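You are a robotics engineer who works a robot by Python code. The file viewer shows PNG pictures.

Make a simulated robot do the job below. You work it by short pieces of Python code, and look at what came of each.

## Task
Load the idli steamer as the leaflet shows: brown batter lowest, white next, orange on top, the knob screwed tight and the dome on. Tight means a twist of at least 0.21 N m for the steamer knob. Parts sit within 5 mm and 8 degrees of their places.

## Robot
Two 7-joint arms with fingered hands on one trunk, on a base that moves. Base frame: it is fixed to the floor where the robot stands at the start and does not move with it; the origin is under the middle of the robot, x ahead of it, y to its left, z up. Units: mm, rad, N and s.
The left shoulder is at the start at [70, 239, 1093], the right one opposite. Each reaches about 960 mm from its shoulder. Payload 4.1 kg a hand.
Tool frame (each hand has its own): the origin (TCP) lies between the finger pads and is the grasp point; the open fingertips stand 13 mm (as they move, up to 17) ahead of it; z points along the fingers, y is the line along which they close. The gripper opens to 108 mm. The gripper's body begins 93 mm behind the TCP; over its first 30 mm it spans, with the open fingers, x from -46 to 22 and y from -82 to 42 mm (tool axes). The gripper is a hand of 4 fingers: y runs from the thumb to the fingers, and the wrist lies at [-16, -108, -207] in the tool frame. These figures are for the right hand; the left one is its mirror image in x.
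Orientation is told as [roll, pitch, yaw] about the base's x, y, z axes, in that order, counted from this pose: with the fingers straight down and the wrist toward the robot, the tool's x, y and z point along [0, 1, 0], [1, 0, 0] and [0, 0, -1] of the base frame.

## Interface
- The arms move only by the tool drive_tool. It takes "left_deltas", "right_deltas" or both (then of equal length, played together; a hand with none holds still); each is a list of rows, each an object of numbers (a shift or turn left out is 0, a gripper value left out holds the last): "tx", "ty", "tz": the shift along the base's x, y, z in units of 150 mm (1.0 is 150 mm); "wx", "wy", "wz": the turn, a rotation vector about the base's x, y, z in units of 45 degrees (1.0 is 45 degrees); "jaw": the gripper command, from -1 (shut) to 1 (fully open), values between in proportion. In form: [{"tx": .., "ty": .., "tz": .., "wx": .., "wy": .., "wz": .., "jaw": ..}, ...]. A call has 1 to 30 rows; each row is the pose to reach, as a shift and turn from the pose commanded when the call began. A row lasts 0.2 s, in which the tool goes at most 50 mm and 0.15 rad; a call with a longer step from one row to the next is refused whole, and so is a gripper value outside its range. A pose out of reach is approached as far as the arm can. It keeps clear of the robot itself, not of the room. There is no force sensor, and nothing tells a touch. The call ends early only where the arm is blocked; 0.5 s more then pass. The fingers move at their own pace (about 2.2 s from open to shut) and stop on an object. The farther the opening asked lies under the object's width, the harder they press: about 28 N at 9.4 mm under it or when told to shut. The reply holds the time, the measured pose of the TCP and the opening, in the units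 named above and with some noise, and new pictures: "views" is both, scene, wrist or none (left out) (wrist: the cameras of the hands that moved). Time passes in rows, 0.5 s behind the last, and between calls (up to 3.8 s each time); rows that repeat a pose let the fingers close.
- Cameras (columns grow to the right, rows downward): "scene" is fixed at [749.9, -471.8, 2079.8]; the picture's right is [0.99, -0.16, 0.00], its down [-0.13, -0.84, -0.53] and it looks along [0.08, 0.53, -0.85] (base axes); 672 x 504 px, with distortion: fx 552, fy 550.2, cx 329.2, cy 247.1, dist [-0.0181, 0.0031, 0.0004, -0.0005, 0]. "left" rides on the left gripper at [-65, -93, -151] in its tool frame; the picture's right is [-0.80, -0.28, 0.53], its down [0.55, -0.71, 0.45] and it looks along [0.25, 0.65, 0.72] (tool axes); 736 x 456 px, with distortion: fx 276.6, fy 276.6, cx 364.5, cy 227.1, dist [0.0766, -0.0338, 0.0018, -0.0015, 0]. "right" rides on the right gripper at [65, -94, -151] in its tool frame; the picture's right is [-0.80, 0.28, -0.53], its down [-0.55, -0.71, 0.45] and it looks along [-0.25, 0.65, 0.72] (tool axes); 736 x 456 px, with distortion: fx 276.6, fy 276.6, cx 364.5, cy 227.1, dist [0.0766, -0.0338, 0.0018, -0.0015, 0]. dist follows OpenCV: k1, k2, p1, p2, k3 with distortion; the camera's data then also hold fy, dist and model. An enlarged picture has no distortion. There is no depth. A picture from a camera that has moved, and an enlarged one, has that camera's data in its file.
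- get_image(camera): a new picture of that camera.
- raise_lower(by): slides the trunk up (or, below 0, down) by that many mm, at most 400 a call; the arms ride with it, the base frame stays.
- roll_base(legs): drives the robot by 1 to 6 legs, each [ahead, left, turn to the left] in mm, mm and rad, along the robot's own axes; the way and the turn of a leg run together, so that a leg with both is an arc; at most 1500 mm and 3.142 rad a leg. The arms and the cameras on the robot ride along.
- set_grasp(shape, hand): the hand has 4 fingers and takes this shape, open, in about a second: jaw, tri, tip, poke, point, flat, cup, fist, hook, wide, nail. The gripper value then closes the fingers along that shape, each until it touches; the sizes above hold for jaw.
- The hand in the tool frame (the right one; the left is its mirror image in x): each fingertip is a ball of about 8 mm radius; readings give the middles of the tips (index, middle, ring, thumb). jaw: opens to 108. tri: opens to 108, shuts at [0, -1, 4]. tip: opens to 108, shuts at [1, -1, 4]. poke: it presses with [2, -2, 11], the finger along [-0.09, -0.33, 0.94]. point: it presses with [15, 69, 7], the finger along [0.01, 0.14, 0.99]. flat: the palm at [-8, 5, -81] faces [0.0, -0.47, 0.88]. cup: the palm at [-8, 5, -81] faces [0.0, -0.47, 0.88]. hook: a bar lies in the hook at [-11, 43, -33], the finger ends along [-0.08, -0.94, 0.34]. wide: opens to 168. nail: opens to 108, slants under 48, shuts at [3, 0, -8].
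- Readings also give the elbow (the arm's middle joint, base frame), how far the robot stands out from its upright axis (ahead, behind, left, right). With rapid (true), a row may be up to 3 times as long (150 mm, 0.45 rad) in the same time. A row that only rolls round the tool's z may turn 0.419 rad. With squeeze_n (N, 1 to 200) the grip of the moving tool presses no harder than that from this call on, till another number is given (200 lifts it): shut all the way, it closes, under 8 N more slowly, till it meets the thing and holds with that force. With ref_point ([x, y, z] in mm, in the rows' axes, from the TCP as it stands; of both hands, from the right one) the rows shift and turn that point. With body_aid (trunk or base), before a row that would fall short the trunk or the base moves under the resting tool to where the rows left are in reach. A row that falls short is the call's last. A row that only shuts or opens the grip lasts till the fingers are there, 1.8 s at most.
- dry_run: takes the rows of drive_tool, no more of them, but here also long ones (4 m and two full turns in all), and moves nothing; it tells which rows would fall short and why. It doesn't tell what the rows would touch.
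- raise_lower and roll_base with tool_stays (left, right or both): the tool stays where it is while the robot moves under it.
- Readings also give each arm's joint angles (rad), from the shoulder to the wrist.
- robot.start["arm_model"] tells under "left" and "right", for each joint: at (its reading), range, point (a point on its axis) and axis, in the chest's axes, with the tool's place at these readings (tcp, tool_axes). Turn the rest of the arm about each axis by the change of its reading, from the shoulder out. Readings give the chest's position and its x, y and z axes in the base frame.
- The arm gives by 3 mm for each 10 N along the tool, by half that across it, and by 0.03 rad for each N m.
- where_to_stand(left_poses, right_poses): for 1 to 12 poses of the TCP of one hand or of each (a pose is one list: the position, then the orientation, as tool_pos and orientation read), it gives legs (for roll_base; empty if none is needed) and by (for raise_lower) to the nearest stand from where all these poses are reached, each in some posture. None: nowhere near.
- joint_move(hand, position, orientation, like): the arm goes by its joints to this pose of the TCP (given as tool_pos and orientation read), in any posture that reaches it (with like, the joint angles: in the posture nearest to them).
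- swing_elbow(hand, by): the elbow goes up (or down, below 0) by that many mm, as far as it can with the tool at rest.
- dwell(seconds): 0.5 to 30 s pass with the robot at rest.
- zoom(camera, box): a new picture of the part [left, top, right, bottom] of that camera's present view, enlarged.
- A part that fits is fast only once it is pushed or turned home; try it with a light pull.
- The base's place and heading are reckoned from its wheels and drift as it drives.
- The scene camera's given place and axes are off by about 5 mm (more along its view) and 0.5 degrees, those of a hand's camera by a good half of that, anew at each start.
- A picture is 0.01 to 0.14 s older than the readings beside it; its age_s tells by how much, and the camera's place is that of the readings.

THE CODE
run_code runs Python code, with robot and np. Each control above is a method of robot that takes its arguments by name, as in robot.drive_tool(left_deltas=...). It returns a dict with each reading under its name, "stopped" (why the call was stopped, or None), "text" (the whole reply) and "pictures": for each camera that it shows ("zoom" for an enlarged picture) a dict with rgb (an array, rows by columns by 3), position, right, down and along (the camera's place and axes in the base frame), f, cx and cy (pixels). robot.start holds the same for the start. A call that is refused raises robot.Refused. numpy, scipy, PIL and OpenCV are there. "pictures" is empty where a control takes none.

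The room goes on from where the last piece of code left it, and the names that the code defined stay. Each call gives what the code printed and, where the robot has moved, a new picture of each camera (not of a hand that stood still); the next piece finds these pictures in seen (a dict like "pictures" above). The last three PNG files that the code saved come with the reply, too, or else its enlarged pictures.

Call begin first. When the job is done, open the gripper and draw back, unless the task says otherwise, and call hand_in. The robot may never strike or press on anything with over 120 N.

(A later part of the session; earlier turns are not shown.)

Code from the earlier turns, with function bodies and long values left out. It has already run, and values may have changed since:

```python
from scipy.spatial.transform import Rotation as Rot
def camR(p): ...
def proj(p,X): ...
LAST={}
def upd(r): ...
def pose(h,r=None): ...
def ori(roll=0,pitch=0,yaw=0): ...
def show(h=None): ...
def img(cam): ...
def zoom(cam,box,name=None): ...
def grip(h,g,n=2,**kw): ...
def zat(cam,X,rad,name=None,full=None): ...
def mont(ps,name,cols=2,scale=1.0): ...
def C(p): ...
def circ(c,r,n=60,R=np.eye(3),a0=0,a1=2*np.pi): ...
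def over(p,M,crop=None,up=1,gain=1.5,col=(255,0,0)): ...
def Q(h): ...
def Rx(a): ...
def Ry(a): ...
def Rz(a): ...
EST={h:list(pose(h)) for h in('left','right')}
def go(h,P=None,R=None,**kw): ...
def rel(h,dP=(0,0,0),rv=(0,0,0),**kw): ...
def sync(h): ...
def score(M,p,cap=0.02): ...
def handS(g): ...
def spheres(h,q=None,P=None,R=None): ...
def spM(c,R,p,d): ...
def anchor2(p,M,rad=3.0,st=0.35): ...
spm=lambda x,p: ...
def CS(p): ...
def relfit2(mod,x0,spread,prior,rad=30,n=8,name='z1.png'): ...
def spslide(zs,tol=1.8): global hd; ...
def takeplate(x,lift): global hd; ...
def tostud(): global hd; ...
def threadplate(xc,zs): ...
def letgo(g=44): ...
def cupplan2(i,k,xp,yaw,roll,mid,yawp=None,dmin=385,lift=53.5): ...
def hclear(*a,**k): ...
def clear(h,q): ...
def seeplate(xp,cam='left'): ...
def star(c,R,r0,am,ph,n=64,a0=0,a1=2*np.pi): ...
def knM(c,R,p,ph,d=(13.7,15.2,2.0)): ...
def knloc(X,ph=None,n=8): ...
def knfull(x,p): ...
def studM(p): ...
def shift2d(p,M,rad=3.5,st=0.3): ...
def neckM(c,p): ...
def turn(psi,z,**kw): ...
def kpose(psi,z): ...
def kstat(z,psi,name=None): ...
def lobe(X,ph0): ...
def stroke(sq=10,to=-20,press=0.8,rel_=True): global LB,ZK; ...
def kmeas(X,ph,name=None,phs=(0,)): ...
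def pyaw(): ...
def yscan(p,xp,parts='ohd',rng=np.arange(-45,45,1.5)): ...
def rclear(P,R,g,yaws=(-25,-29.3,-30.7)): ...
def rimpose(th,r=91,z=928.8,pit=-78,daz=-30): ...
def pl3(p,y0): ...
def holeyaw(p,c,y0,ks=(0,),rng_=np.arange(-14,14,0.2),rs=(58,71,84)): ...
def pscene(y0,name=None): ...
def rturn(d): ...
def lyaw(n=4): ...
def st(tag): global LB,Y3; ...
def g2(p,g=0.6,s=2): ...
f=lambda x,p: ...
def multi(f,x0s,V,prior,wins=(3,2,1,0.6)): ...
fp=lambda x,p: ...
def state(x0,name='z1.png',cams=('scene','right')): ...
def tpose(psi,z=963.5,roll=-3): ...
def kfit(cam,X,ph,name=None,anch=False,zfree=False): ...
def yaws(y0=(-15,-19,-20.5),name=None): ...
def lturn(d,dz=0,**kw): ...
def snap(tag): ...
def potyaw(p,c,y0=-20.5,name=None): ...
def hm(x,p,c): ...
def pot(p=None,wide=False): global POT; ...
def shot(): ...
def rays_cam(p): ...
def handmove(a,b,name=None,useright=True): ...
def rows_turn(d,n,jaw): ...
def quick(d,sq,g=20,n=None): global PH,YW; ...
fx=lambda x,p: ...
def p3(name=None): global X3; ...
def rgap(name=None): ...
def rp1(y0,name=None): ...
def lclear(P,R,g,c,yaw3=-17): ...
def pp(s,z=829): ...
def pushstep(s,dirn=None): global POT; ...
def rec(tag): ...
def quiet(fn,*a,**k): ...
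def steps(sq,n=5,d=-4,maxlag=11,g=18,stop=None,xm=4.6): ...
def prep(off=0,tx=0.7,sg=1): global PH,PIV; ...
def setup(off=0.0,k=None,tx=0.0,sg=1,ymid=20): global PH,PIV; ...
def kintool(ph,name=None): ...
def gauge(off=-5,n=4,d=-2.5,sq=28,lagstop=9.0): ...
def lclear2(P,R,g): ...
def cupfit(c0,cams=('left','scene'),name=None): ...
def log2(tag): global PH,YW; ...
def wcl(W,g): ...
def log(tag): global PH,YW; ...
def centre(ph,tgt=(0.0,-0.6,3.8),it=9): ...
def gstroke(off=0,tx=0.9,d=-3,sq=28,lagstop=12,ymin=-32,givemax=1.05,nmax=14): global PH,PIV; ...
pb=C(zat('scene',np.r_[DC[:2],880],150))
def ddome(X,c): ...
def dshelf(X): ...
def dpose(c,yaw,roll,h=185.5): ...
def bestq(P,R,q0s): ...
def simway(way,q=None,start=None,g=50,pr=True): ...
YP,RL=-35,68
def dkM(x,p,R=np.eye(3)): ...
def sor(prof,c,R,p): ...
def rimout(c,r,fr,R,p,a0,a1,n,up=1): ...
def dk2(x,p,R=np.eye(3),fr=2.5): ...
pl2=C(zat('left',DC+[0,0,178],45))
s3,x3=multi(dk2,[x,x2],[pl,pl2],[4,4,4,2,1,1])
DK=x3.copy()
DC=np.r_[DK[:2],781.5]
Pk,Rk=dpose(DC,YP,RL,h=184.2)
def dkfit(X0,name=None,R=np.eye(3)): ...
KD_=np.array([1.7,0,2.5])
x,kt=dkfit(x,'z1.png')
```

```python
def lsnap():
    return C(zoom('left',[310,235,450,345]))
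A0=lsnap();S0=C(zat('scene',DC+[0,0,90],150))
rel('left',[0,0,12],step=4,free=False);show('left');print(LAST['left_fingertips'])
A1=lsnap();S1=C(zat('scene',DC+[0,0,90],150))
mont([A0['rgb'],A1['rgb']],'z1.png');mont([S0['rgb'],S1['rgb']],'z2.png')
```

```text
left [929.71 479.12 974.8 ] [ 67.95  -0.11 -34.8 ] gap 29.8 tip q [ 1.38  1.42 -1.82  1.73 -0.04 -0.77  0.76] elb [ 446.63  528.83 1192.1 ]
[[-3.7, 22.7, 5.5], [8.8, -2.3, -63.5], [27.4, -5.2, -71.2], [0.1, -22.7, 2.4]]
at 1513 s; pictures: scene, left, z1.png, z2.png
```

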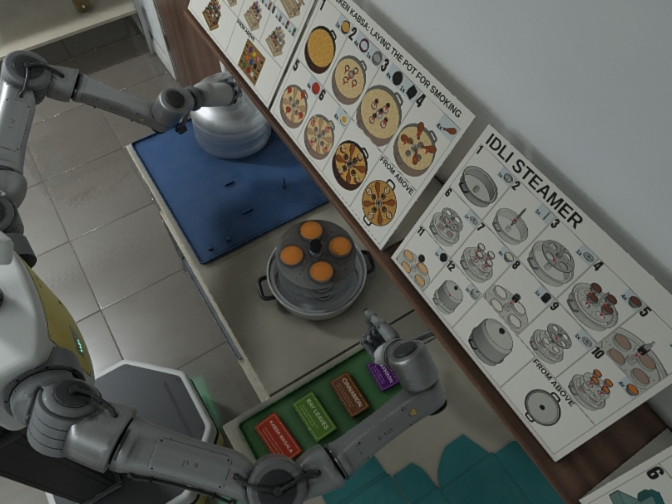

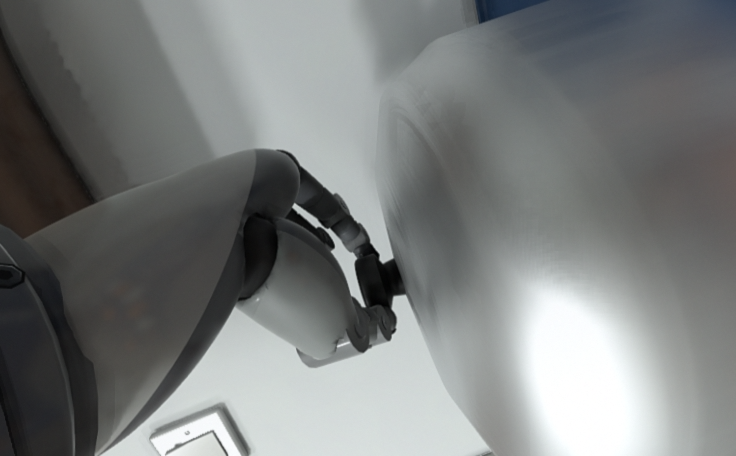

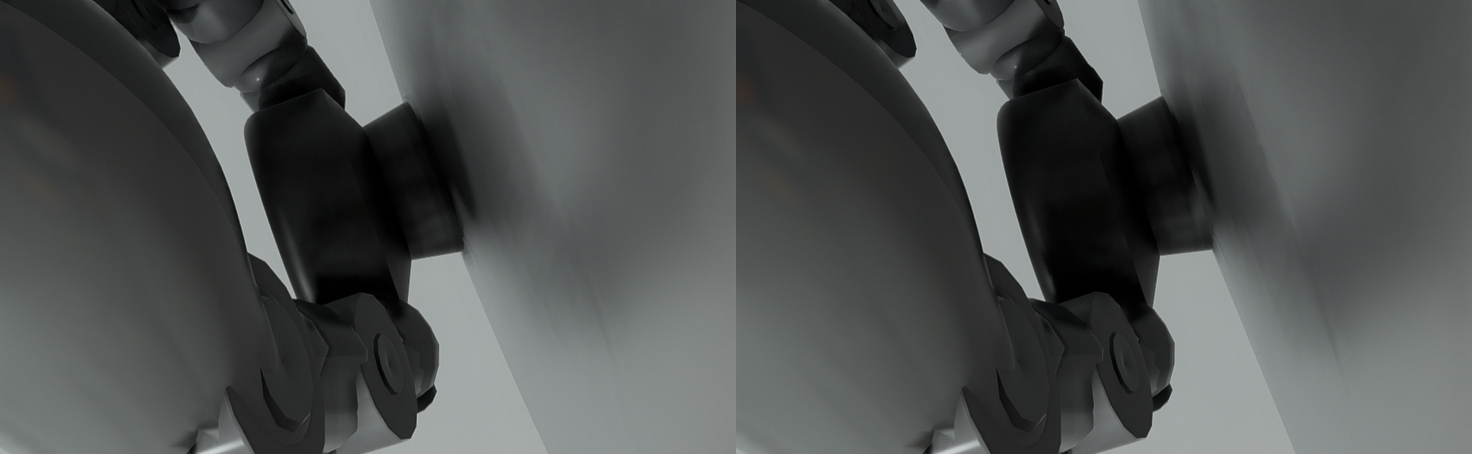

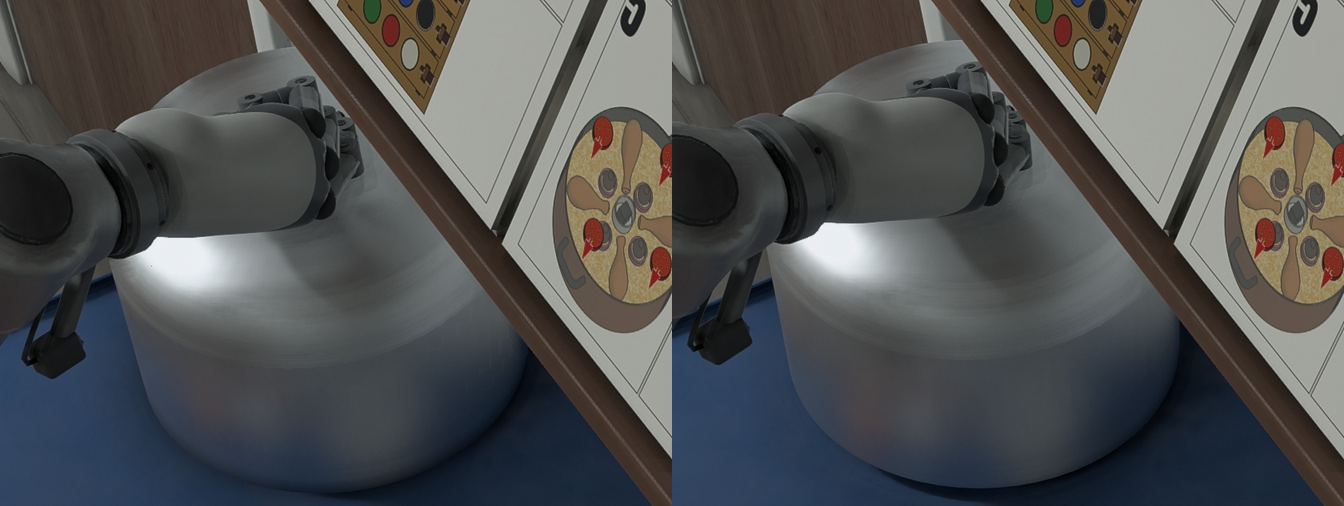

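```python
DP=np.array([120,121,108,147,68,163.])
def dR(x): return Ry(x[4])@Rx(x[3])
def dM(x,p,d=None,bottom=True):
    """x: centre of the bottom edge, tilts about u and v"""
    d=DP if d is None else d;R=dR(x);c=np.array(x[:3]);r,h1,r2,h2,r3,h3=d
    pr=[(r,z,1,0) for z in np.linspace(6,h1-6,16)]
    n=np.array([h2-h1,r-r2]);n/=np.linalg.norm(n)
    pr+=[(r+(r2-r)*t,h1+(h2-h1)*t,*n) for t in(0.25,0.5,0.75)]
    M=[sor(np.array(pr),c,R,p)];o=(p['position']-c)@R;a=np.arctan2(o[1],o[0]);w=np.arccos(min(1,r/np.hypot(o[0],o[1])))
    if bottom: M.append(circ(c,r,50,R,a-w,a+w))
    if p['cam']=='scene': M.append(circ(c+R[:,2]*h2,r2,24,R,a+2.3,a+3.98))
    return np.vstack(M)
X0=np.r_[DC,0,0]
pbc=pb
s,x0=multi(lambda x,p:dM(np.r_[x[:3],0,0],p),[DC+[a,b,1] for a in(-2,2) for b in(-2,2)],[pb],[4,4,0.5]);print('on tray',s,x0)
s,x0b=multi(lambda x,p:dM(np.r_[x[:3],0,0],p),[x0],[S0],[4,4,0.5]);print('gripped',s,x0b)
upd(robot.dwell(seconds=3));print(LAST['left_fingertips'])
S2=C(zat('scene',DC+[0,0,90],150));L2_=C(img('left'))
xk,kt=dkfit(DK[:3]+[0,0,8])
def dfromk(y): 
    R=Ry(y[4])@Rx(y[3]);return np.r_[y[:3]-R[:,2]*191,y[3:5]]
off=x0b-np.r_[DK[:2],DK[2]-191];print('scene offset',off)
K1=DK[:3]+[0,0,8]
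s,y=multi(lambda y,p:dM(dfromk(y)+np.r_[off,0,0],p),[np.r_[K1,a,b] for a in(-4,-2,0,2,4) for b in(-4,-2,0,2,4)],[S2],[1,1,1,5,5]);print(s,y)
mont([over(pb,dM(np.r_[x0,0,0],pb),None,1,1.6),over(S2,dM(dfromk(y)+np.r_[off,0,0],S2),None,1,1.6)],'z1.png')
mont([over(L2_,dM(dfromk(y),L2_),None,1,1.3)],'z2.png')
```

```text
on tray 0.7554845384172957 [936.78 492.6  769.82]
gripped 0.7309832747054628 [935.16 494.3  768.43]
[[0.4, 23.9, 4.0], [8.8, -2.3, -63.5], [27.4, -5.2, -71.2], [0.1, -22.7, 2.4]]
knob top [929.  480.1 984.1] 0.79 in tool [ 1.7 -1.  -0.8] balls under top [10.8 10.4] gap 27.7
scene offset [  4.14  15.01 -14.07]
0.759024572514269 [931.95 485.11 970.67   2.92  -1.  ]
at 1516 s; pictures: scene, z1.png, z2.png
```

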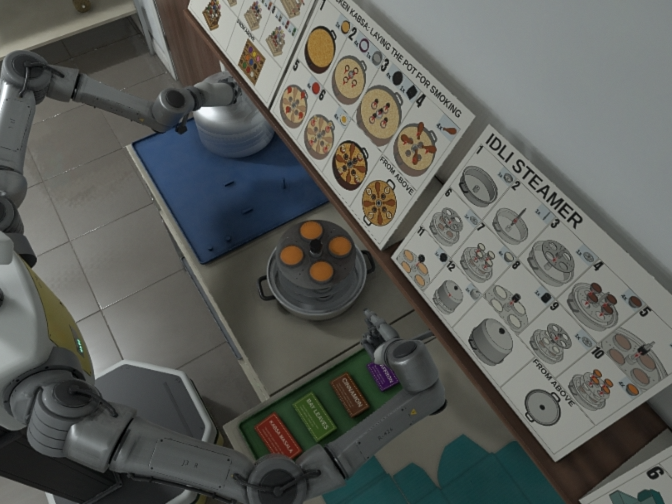

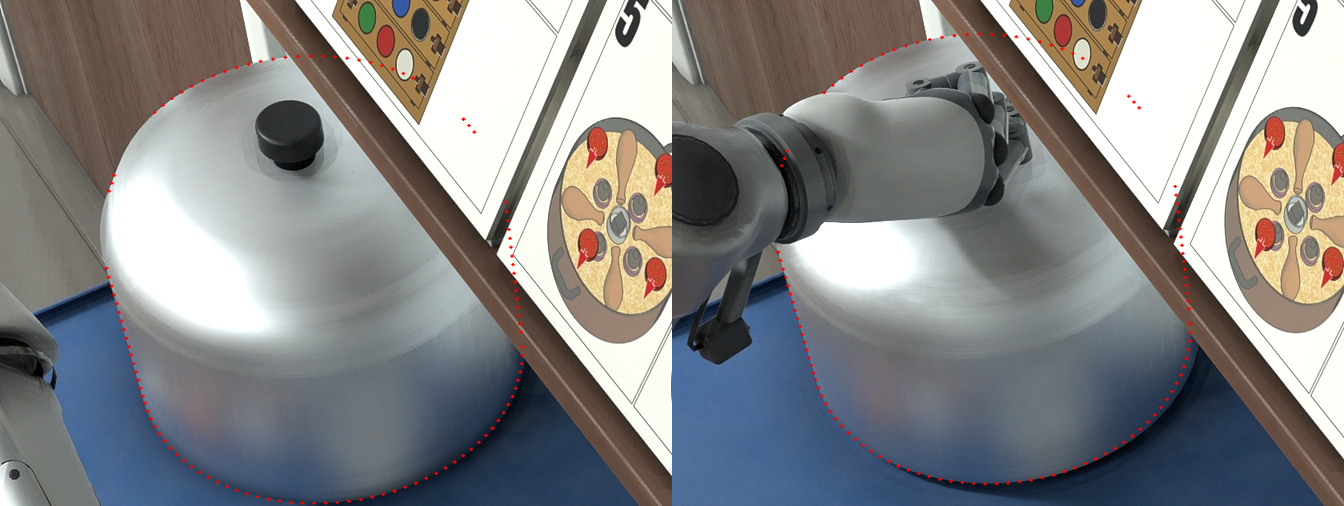

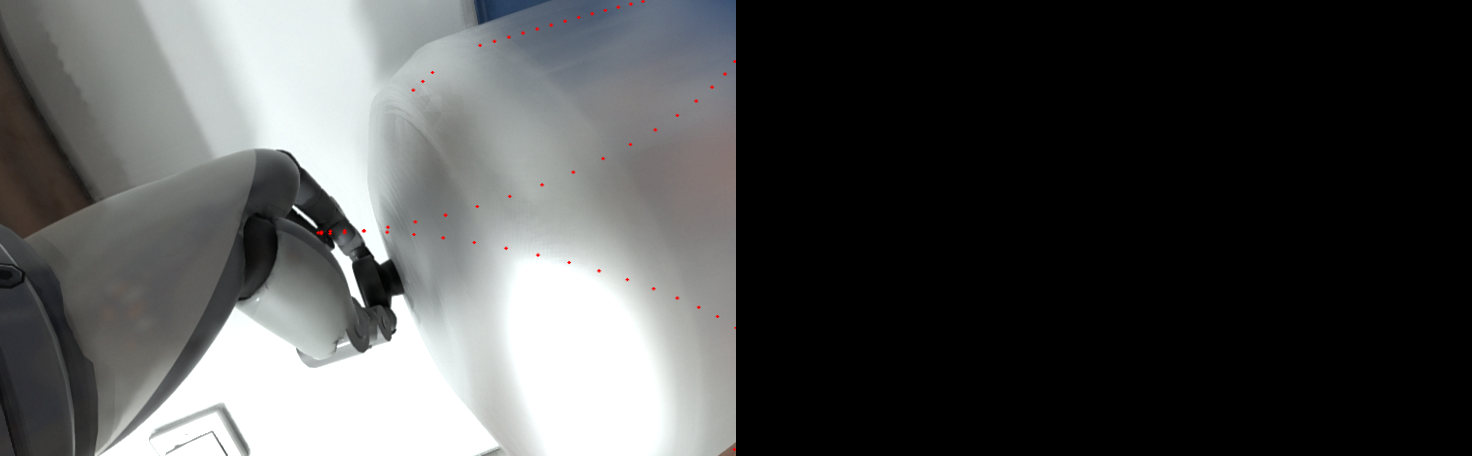

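```python
def sway(n=8,dt=0.5):
    o=[]
    for i in range(n):
        r=upd(robot.dwell(seconds=dt));o.append((r.get('time',None),LAST['left_fingertips'][0]))
    for t,f_ in o: print(t,f_)
print([k for k in LAST.keys()])
sway(10)
A2=lsnap();mont([A0['rgb'],A2['rgb']],'z1.png')
```

```text
['stopped', 'clock', 'left_tool_pos', 'left_orientation', 'left_finger_gap', 'left_shape', 'left_fingertips', 'left_joint angles', 'left_elbow', 'right_tool_pos', 'right_orientation', 'right_finger_gap', 'right_shape', 'right_fingertips', 'right_joint angles', 'right_elbow', 'trunk travel left (down, up)', 'robot x, y, heading', 'stands out', 'chest position', 'chest axes', 'taken', "right joints allow a turn about the tool's z of", "left joints allow a turn about the tool's z of"]
None [0.4, 23.9, 4.0]
None [0.4, 23.9, 4.0]
None [0.4, 23.9, 4.0]
None [0.4, 23.9, 4.0]
None [0.4, 23.9, 4.0]
None [-5.3, 23.1, 5.2]
None [-0.6, 23.2, 4.1]
None [-0.6, 23.2, 4.1]
None [-3.0, 21.8, 4.4]
None [-0.7, 22.2, 4.6]
at 1521 s; pictures: scene, z1.png
```

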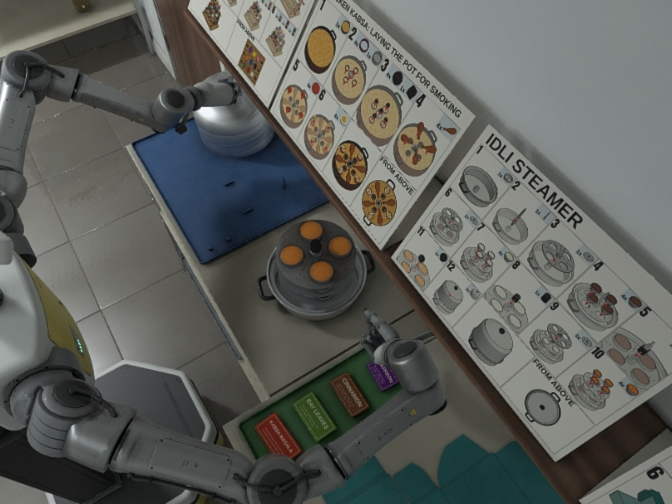

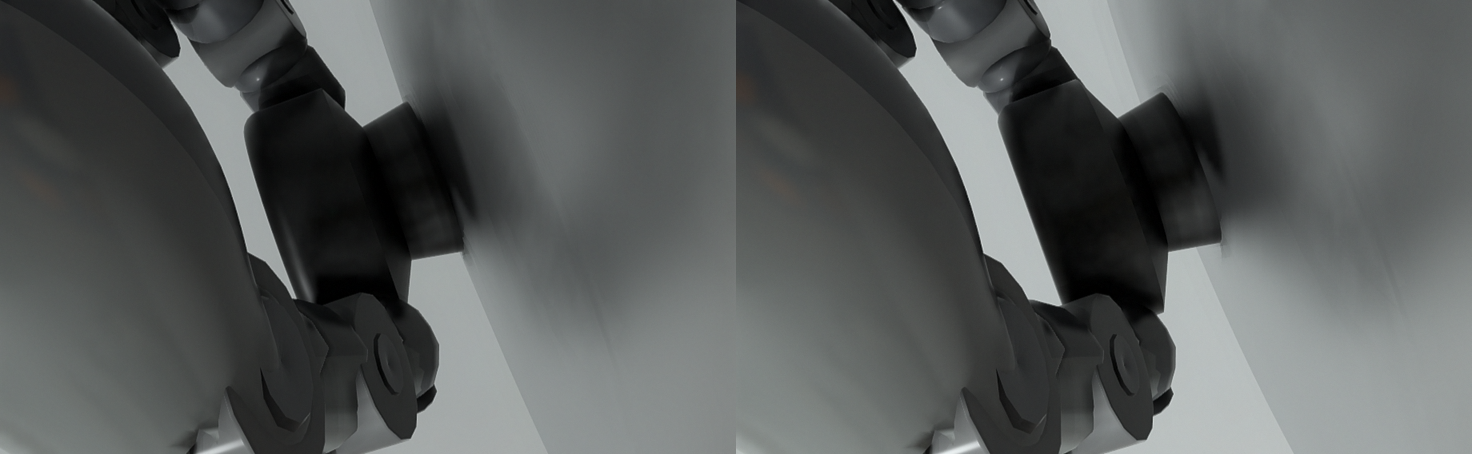

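```python
A3=lsnap();S3=C(zat('scene',DC+[0,0,90],150))
rel('left',[0,0,-8],step=3,free=False);show('left');print(LAST['left_fingertips'])
A4=lsnap();S4=C(zat('scene',DC+[0,0,90],150))
mont([A3['rgb'],A4['rgb']],'z1.png');mont([S3['rgb'],S4['rgb']],'z2.png')
```

```text
left [931.33 478.32 970.5 ] [ 68.18   0.23 -34.86] gap 27.5 tip q [ 1.37  1.41 -1.82  1.72 -0.05 -0.77  0.76] elb [ 449.68  524.49 1187.1 ]
[[0.1, 22.1, 4.0], [8.8, -2.3, -63.5], [27.4, -5.2, -71.2], [0.1, -22.7, 2.4]]
at 1522 s; pictures: scene, left, z1.png, z2.png
```

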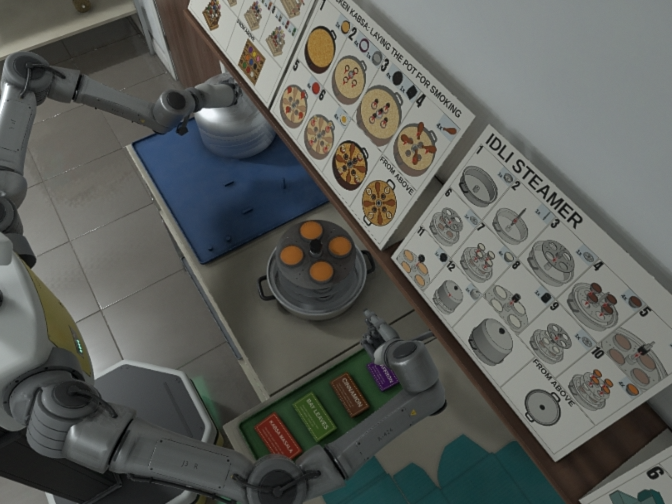

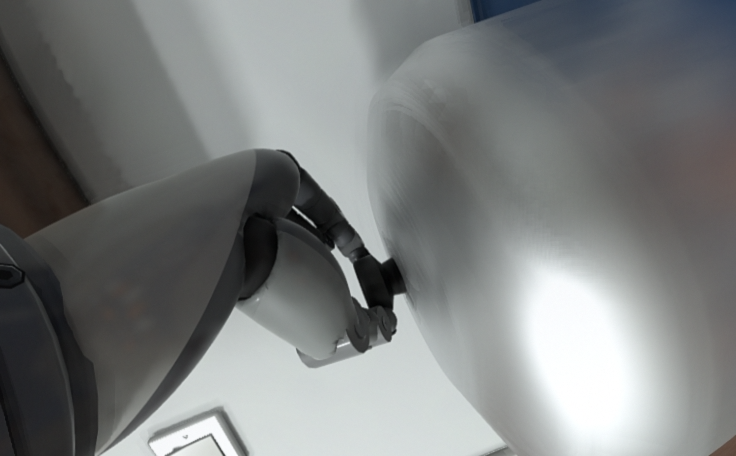

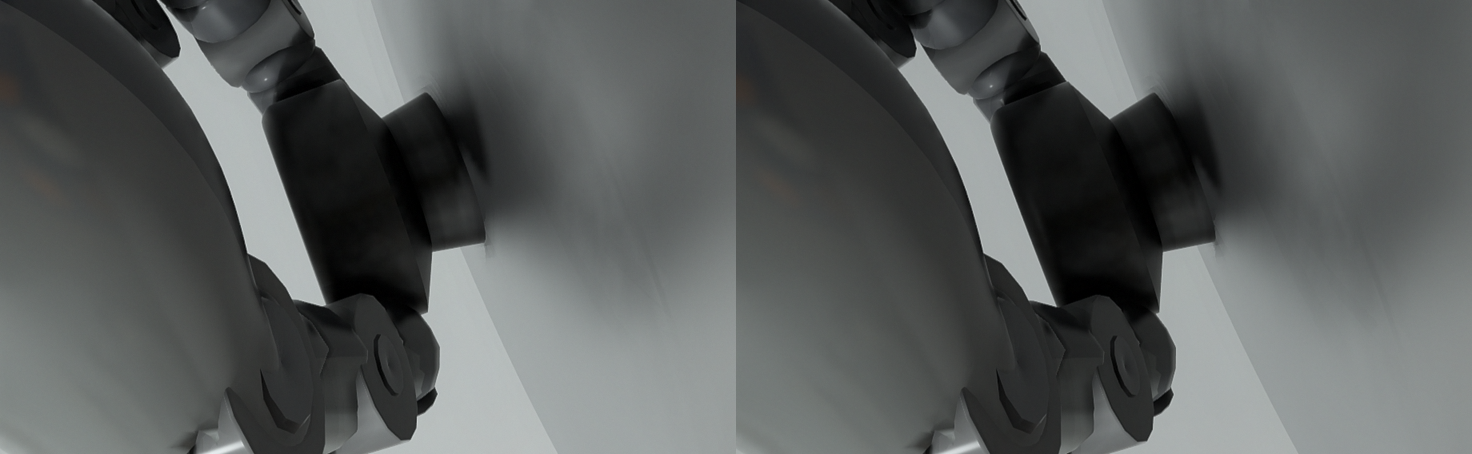

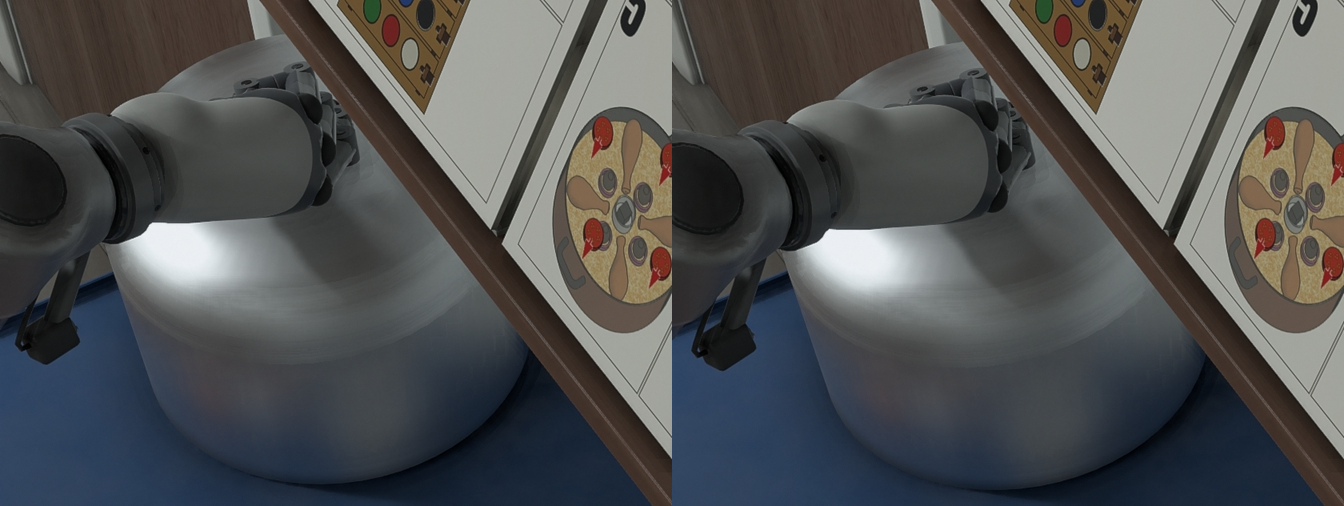

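```python
rel('left',[0,0,-2.5],step=2,free=False);show('left')
grip('left',20,n=2,squeeze_n=6);show('left');A5=lsnap()
grip('left',20,n=2,squeeze_n=2);show('left')
grip('left',56,n=1,squeeze_n=28);show('left');A6=lsnap()
xk,kt=dkfit(DK[:3],'z2.png')
mont([A5['rgb'],A6['rgb']],'z1.png')
```

```text
left [931.33 478.32 970.3 ] [ 68.35   0.06 -34.75] gap 27.7 tip q [ 1.36  1.41 -1.81  1.72 -0.06 -0.77  0.76] elb [ 449.68  524.49 1187.1 ]
left [930.99 479.56 970.1 ] [ 68.35  -0.06 -34.86] gap 31.4 tip q [ 1.36  1.41 -1.81  1.72 -0.06 -0.77  0.77] elb [ 447.65  526.11 1187.9 ]
left [930.71 478.91 968.1 ] [ 68.3   -0.11 -34.75] gap 32.5 tip q [ 1.36  1.41 -1.81  1.72 -0.06 -0.77  0.77] elb [ 447.85  525.81 1186.4 ]
left [930.57 479.08 966.4 ] [ 68.07   0.11 -34.75] gap 57.5 tip q [ 1.36  1.41 -1.81  1.72 -0.06 -0.77  0.77] elb [ 447.85  525.81 1186.4 ]
knob top [928.2 478.3 976. ] 0.71 in tool [ 0.9 -1.5 -2.5] balls under top [10.9  6.9] gap 57.5
at 1526 s; pictures: scene, left, z2.png, z1.png
```

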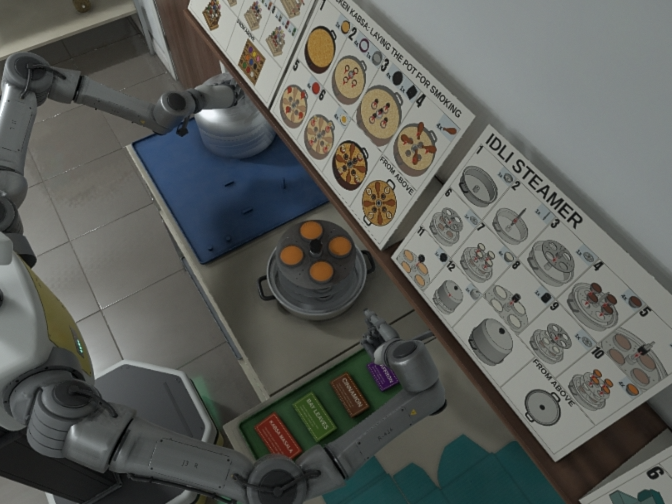

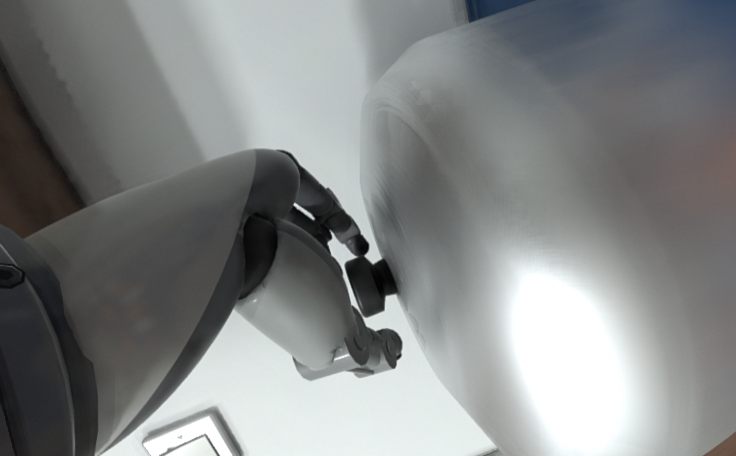

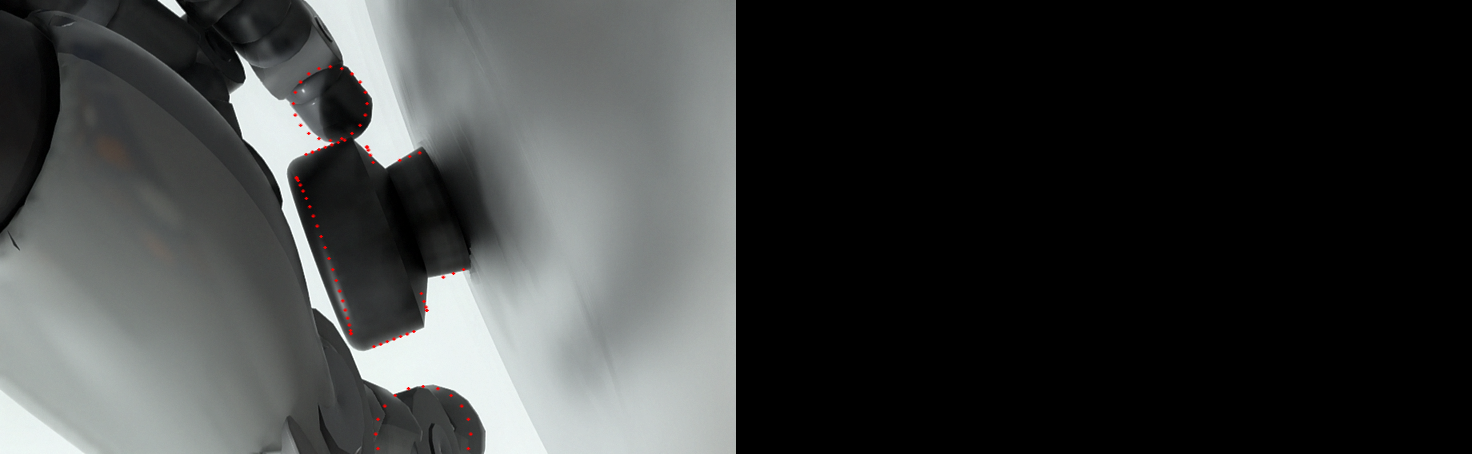

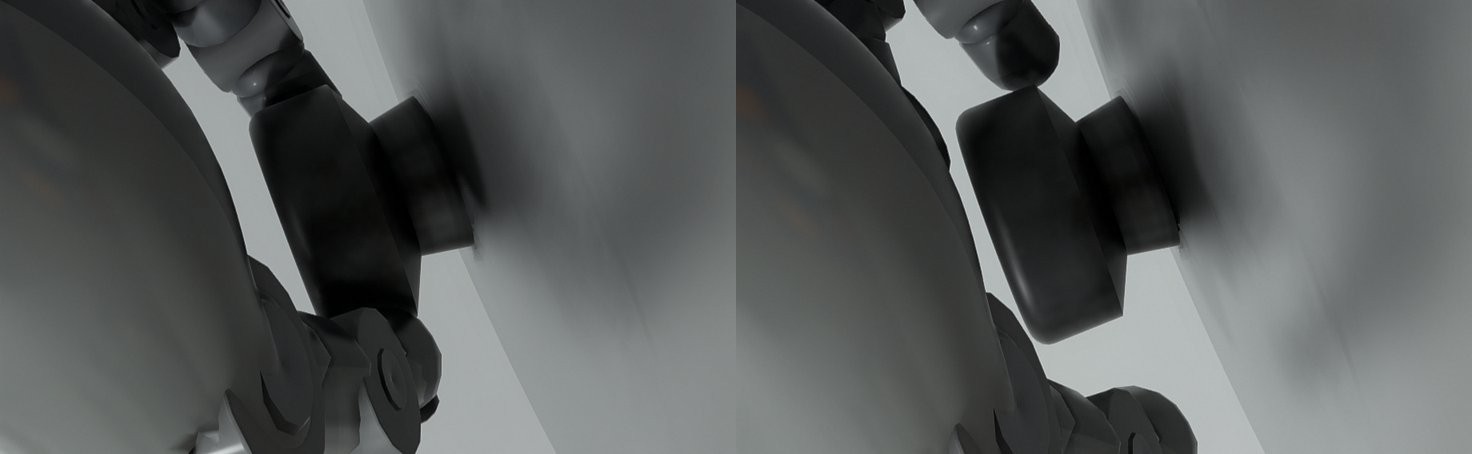

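```python
S5=C(zat('scene',DC+[0,0,70],175));L5=C(img('left'))
mont([np.asarray(g2(pb,0.7,1.0)),np.asarray(g2(S5,0.7,1.0))],'z1.png')
pr=C(zat('right',DC+[0,0,60],170));g2(pr,0.7,1.3).save('z2.png')
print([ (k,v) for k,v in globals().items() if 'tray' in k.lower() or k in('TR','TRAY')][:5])
```

```text
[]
at 1526 s; pictures: z1.png, z2.png
```

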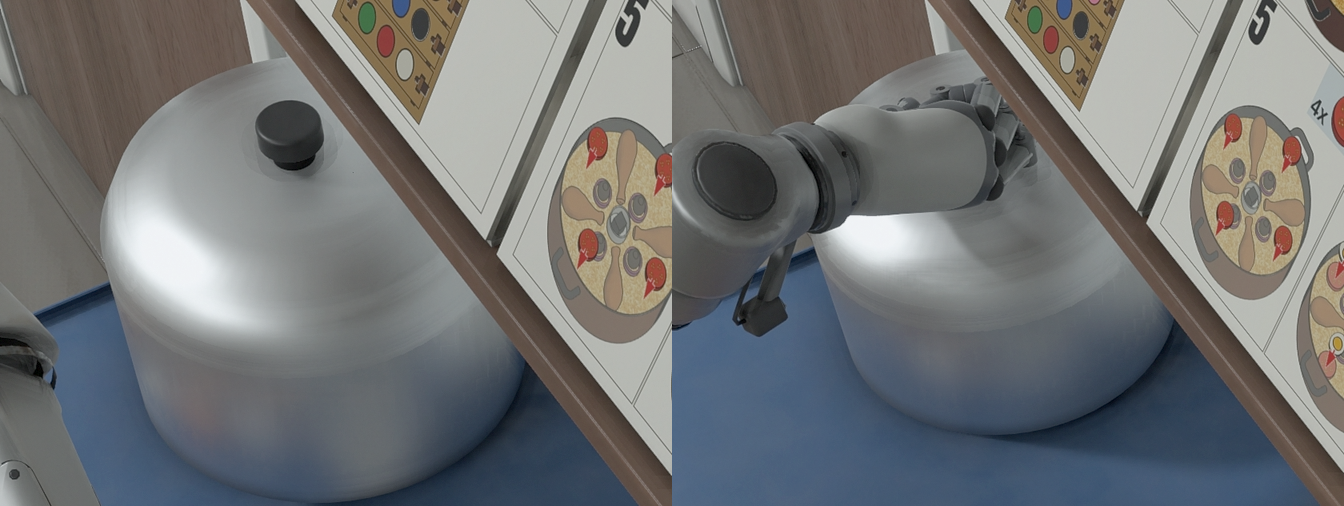

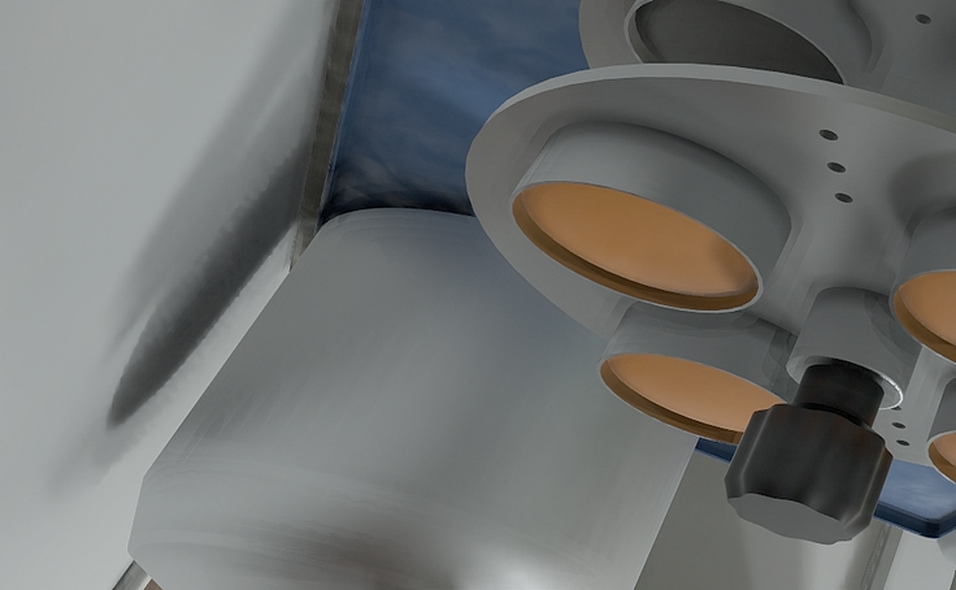

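```python
def vis(M,p,m=3):
    Xc=(M[:,:3]-p['position'])@camR(p);ok=(Xc[:,2]>20)&(np.hypot(Xc[:,0],Xc[:,1])<1.75*Xc[:,2]);a=proj(p,M[:,:3]);H,W=p['rgb'].shape[:2]
    return ok&(a[:,0]>m)&(a[:,0]<W-m)&(a[:,1]>m)&(a[:,1]<H-m)
def k3(y,p,g=None):
    """y: knob top (3), tilts (2); g: H, cone depth, neck r, neck foot depth"""
    H,hc,rn,hf=KG if g is None else g;R=Ry(y[4])@Rx(y[3]);c=np.array(y[:3]);n=R[:,2];rh=18.55;fr=2.5
    o=(p['position']-c)@R;a=np.arctan2(o[1],o[0])
    nn=np.array([hc-H,-(rh-rn)]);nn/=np.linalg.norm(nn)
    side=np.array([(rh,-t,1,0) for t in np.linspace(3.5,H-1.5,7)]+[(rn,-t,1,0) for t in np.linspace(hc+1.5,hf-1.5,4)]+[(rh+(rn-rh)*t,-H-(hc-H)*t,*nn) for t in(0.25,0.45,0.65)])
    return np.vstack([sor(side,c,R,p),rimout(c-n*fr,rh-fr,fr,R,p,1.6,4.68,22),circ(c-n*hf,rn,12,R,a-1.2,a+1.4)])
KG=np.array([14.7,18.5,11.45,26.5])
s,z=multi(lambda z,p:k3(np.r_[z[:3],0,0],p,z[3:]),[np.r_[DK[:3],14.7,hc,11.45,hf] for hc in(18,19.5) for hf in(25.5,27,28.5)],[pl2],[0.3,0.3,2,2,2,1,2],wins=(1.5,0.8,0.5));print(s,z);KG=z[3:]
s,y=multi(k3,[np.r_[xk+[0,0,dz],a,b] for dz in(0,2) for a,b in((0,0),(0,-2),(2,0),(-2,-2))],[A6],[3,3,3,3,3],wins=(2,1,0.5));print(s,y)
mont([over(pl2,k3(np.r_[z[:3],0,0],pl2),None,1,1.5),over(A6,k3(y,A6),None,1,2.2)],'z1.png')
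```

```text
0.9677419354838712 [931.06 479.33 973.5   13.51  17.15  11.52  25.58]
0.9566660850317017 [927.05 477.93 976.92   1.82  -5.83]
at 1526 s; pictures: z1.png
```

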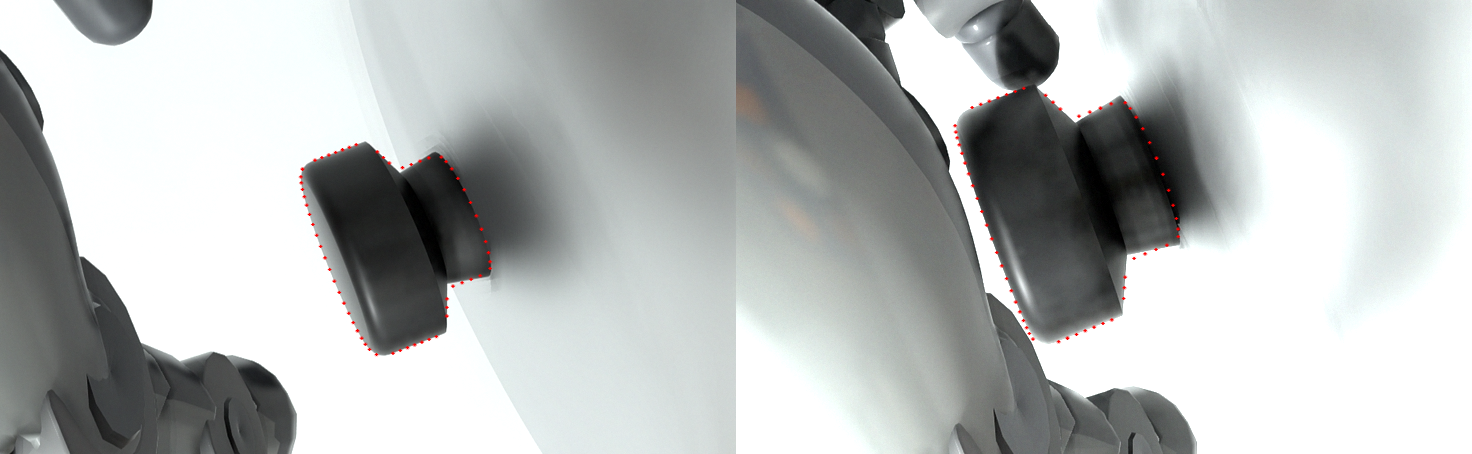

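```python
DPR=np.array([120,121,108,147,68,163,166.]);HK=KG[3]
def prof_(d): return np.array([(d[0],0),(d[0],d[1]),(d[2],d[3]),(d[4],d[5]),(11.5,d[6])])
def dout(x,p,d,sel=None,nr=72):
    """all candidate outline points of the dome (x: bottom centre + tilts); returns points and a mask of the true ones"""
    R=dR(x);c=np.array(x[:3]);Pf=prof_(d);o=(p['position']-c)@R;dd=np.hypot(o[0],o[1]);a=np.arctan2(o[1],o[0]);M=[];ok=[]
    N=np.c_[np.diff(Pf[:,1]),-np.diff(Pf[:,0])];N/=np.linalg.norm(N,axis=1)[:,None];ph=np.linspace(0,2*np.pi,nr,endpoint=False)
    fr=[(n[0]*(dd*np.cos(ph)-q[0])+n[1]*(o[2]-q[1]))>0 for n,q in zip(N,Pf)]
    for i in range(4):
        M.append(circ(c+R[:,2]*Pf[i,1],Pf[i,0],nr,R,a,a+2*np.pi));ok.append(fr[i]!=(fr[i-1] if i else np.full(nr,o[2]<0)))
    for i,k in enumerate((16,4,5,6)):
        t=(np.arange(k)+0.5)/k;q=Pf[i]+t[:,None]*(Pf[i+1]-Pf[i]);M.append(sor(np.c_[q,np.tile(N[i],(k,1))],c,R,p));ok.append(np.full(2*k,fr[i].any() and not fr[i].all()))
    M=np.vstack(M);ok=np.concatenate(ok)
    return (M,ok) if sel is None else M[sel]
def occl(M,p,hands=('left','right')):
    o=p['position'];D=M[:,:3]-o;L=np.linalg.norm(D,axis=1);D=D/L[:,None];bad=np.zeros(len(M),bool)
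    for h in hands:
        Pm,Rm=p.get('hp',{}).get(h) or pose(h);S=handS(LAST[h+'_finger_gap']).copy()
        if h=='right': S[:,0]*=-1
        S=np.c_[Pm+S[:,:3]@Rm.T,S[:,3]]
        if p['cam']!=h: S=np.vstack([S,spheres(h,Q(h))])
        for s_ in S:
            c=s_[:3]-o
            if np.linalg.norm(c)<s_[3]+8: continue
            tt=D@c;bad|=(c@c-tt**2<(s_[3]+2)**2)&(tt>0)&(tt<L+10)
    if p['cam']=='scene':
        t=(1215-o[2])/D[:,2];bad|=(o[0]+D[:,0]*t>858)
    return bad
def dsel(x,p,d=None,hands=('left','right')):
    M,ok=dout(x,p,DPR if d is None else d);return np.nonzero(ok&vis(M,p)&~occl(M,p,hands))[0]
def k2b(y,d=None):
    d=DPR if d is None else d;return np.r_[y[:3]-dR(y)[:,2]*(d[6]+HK),y[3:5]]
y0=np.r_[927.5,478,977,0,-2.0]
sL=dsel(k2b(y0),L5);print(len(sL))
fL=lambda y,p:np.vstack([dout(k2b(y),p,DPR,sL)]) if p is L5 else k3(y,p)
s,y=multi(fL,[y0+[0,0,0,a,b] for a in(-1.5,0,1.5) for b in(-1,1)],[L5,A6],[3,3,3,3,3],wins=(4,2,1,0.6));print(s,y)
sS=dsel(k2b(y),S5);sR=dsel(k2b(y),pr,hands=())
mont([over(L5,fL(y,L5),None,1,1.2),over(A6,k3(y,A6),None,1,2.0),over(S5,dout(k2b(y),S5,DPR,sS),None,1,1.5),over(pr,dout(k2b(y),pr,DPR,sR),None,1,1.6)],'z1.png')
```

```text
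65
0.7531062077735275 [931.18 479.54 975.59  -0.42  -1.23]
at 1526 s; pictures: z1.png
```

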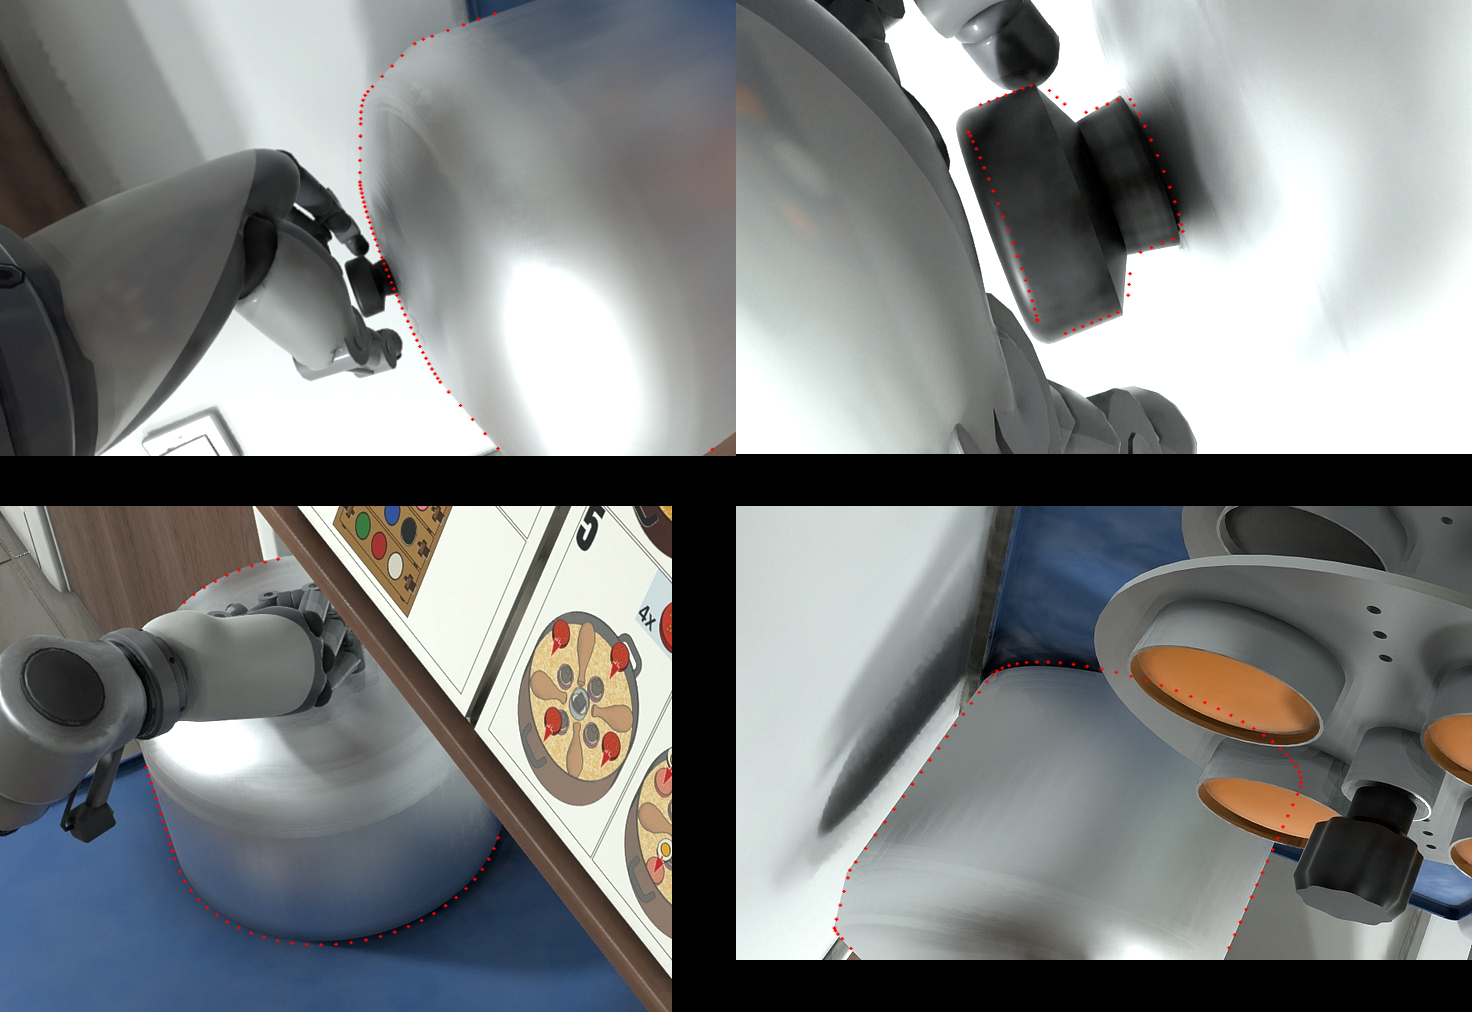

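```python
def fj(z,p):
    y=z[:5];d=z[5:12]
    if p is A6: return k3(y,p)
    if p is L5: return dout(k2b(y,d),p,d,sL)
    if p is S5: return dout(k2b(y,d)+np.r_[z[12:15],0,0],p,d,sS)
    if p is pr: return dout(k2b(y,d)+np.r_[z[15:18],0,0],p,d,sR)
s,z=multi(fj,[np.r_[930,479,977.5,0,b,DPR+[0,0,0,-1,0,dz,dz],0,0,0,0,0,0] for b in(-1.5,-2.2) for dz in(-1.5,0)],[L5,A6,S5,pr],[2,2,2,1,1,1,2,2,2,3,2,2,1,1,1,2,2,2],wins=(2.5,1.5,0.8,0.5));print(s,z)
print([round(score(fj(z,p),p),2) for p in (L5,A6,S5,pr)])
mont([over(p,fj(z,p),None,1,g_) for p,g_ in((L5,1.2),(A6,2),(S5,1.5),(pr,1.6))],'z1.png',scale=0.8)
```

```text
0.8625047341636385 [930.06 479.19 977.61  -0.03  -2.16 120.37 118.15 108.07 142.88  70.69 157.76 163.87   0.47  -0.28   0.04   0.04  -1.24  -1.25]
[np.float64(0.89), np.float64(0.93), np.float64(0.93), np.float64(0.7)]
at 1526 s; pictures: z1.png
```

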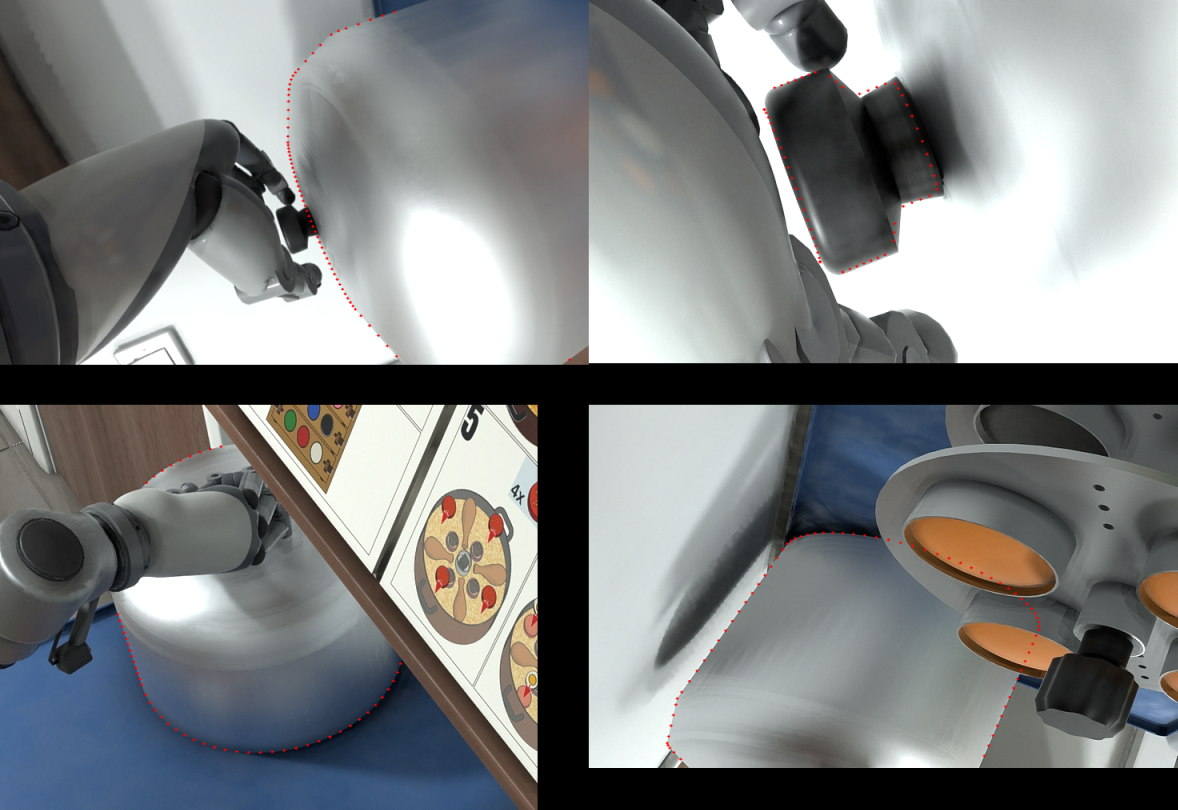

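```python
DPR=z[5:12].copy();YD=z[:5].copy();HD=DPR[6]+HK;print(HD)
def dfit(y0,name=None,quiet_=False,knob=True):
    """dome pose from the left camera: outline + knob"""
    L=C(img('left'));A=lsnap();sL=dsel(k2b(y0),L)
    kM=k3(y0,A);sK=np.nonzero(~kocc(kM,A))[0]
    f=lambda y,p:dout(k2b(y),p,DPR,sL) if p is L else k3(y,p)[sK]
    s,y=multi(f,[y0+[0,0,dz,a,b] for dz,a,b in((0,0,0),(1.5,0,0),(-1.5,0,0),(0,1.5,0),(0,-1.5,0),(0,0,1.5),(0,0,-1.5))],[L,A],[3,3,3,3,3],wins=(3,1.5,0.8,0.5))
    Pm,Rm=pose('left');n=dR(y)[:,2];fb=np.array(LAST['left_fingertips'])[[0,3]]@Rm.T+Pm;dep=(y[:3]-fb)@n;kt=(y[:3]-18*n-Pm)@Rm
    if not quiet_: print('dome',y.round(1),'%.2f'%s,'| groove in tool',kt.round(1),'axis in tool',np.degrees(np.arcsin((n@Rm)[1:])).round(1),'balls under top',dep.round(1),'tips',LAST['left_fingertips'][0],LAST['left_fingertips'][3])
    if name: mont([over(L,f(y,L),None,1,1.2),over(A,np.vstack([f(y,A)]+[circ(t,8,20,camR(A)) for t in fb]),None,1,2.0)],name)
    return y,kt
def kocc(M,p):
    o=p['position'];D=M[:,:3]-o;D=D/np.linalg.norm(D,axis=1)[:,None];Pm,Rm=pose('left');bad=np.zeros(len(M),bool);ft=np.array(LAST['left_fingertips'])
    for c,r in((ft[3],10),(ft[3]+[-1,-5,-12],11),(ft[3]+[-2,-9,-24],12),(ft[0],9)):
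        c=Pm+Rm@c-o;tt=D@c;bad|=(c@c-tt**2<r**2)
    return bad
GT=np.array([0.5,0,3.0])
R1=Rot.from_rotvec(np.radians(-2)*(Rz(YP)@[0,1,0])).as_matrix()@Rz(YP)@ori(70,0,0);print(R1[:,1])
G=YD[:3]-18*dR(YD)[:,2]
sync('left');grip('left',50,n=1)
go('left',G-R1@GT+[0,0,1],R1,step=5,free=False);show('left')
YD,kt=dfit(YD,'z1.png')
```

```text
189.44679500693397
[ 0.82 -0.57  0.03]
left [928.76 477.89 960.5 ] [ 69.96  -1.95 -35.26] gap 47.5 tip q [ 1.31  1.41 -1.79  1.71 -0.16 -0.79  0.84] elb [ 449.17  527.64 1177.2 ]
dome [931.2 478.7 978.3  -0.1  -1.8] 0.87 | groove in tool [0.6 2.  2.3] axis in tool [  0.4 -21. ] balls under top [18.6 16.6] tips [0.7, 33.5, 4.8] [2.7, -33.2, 3.2]
at 1527 s; pictures: scene, left, z1.png
```

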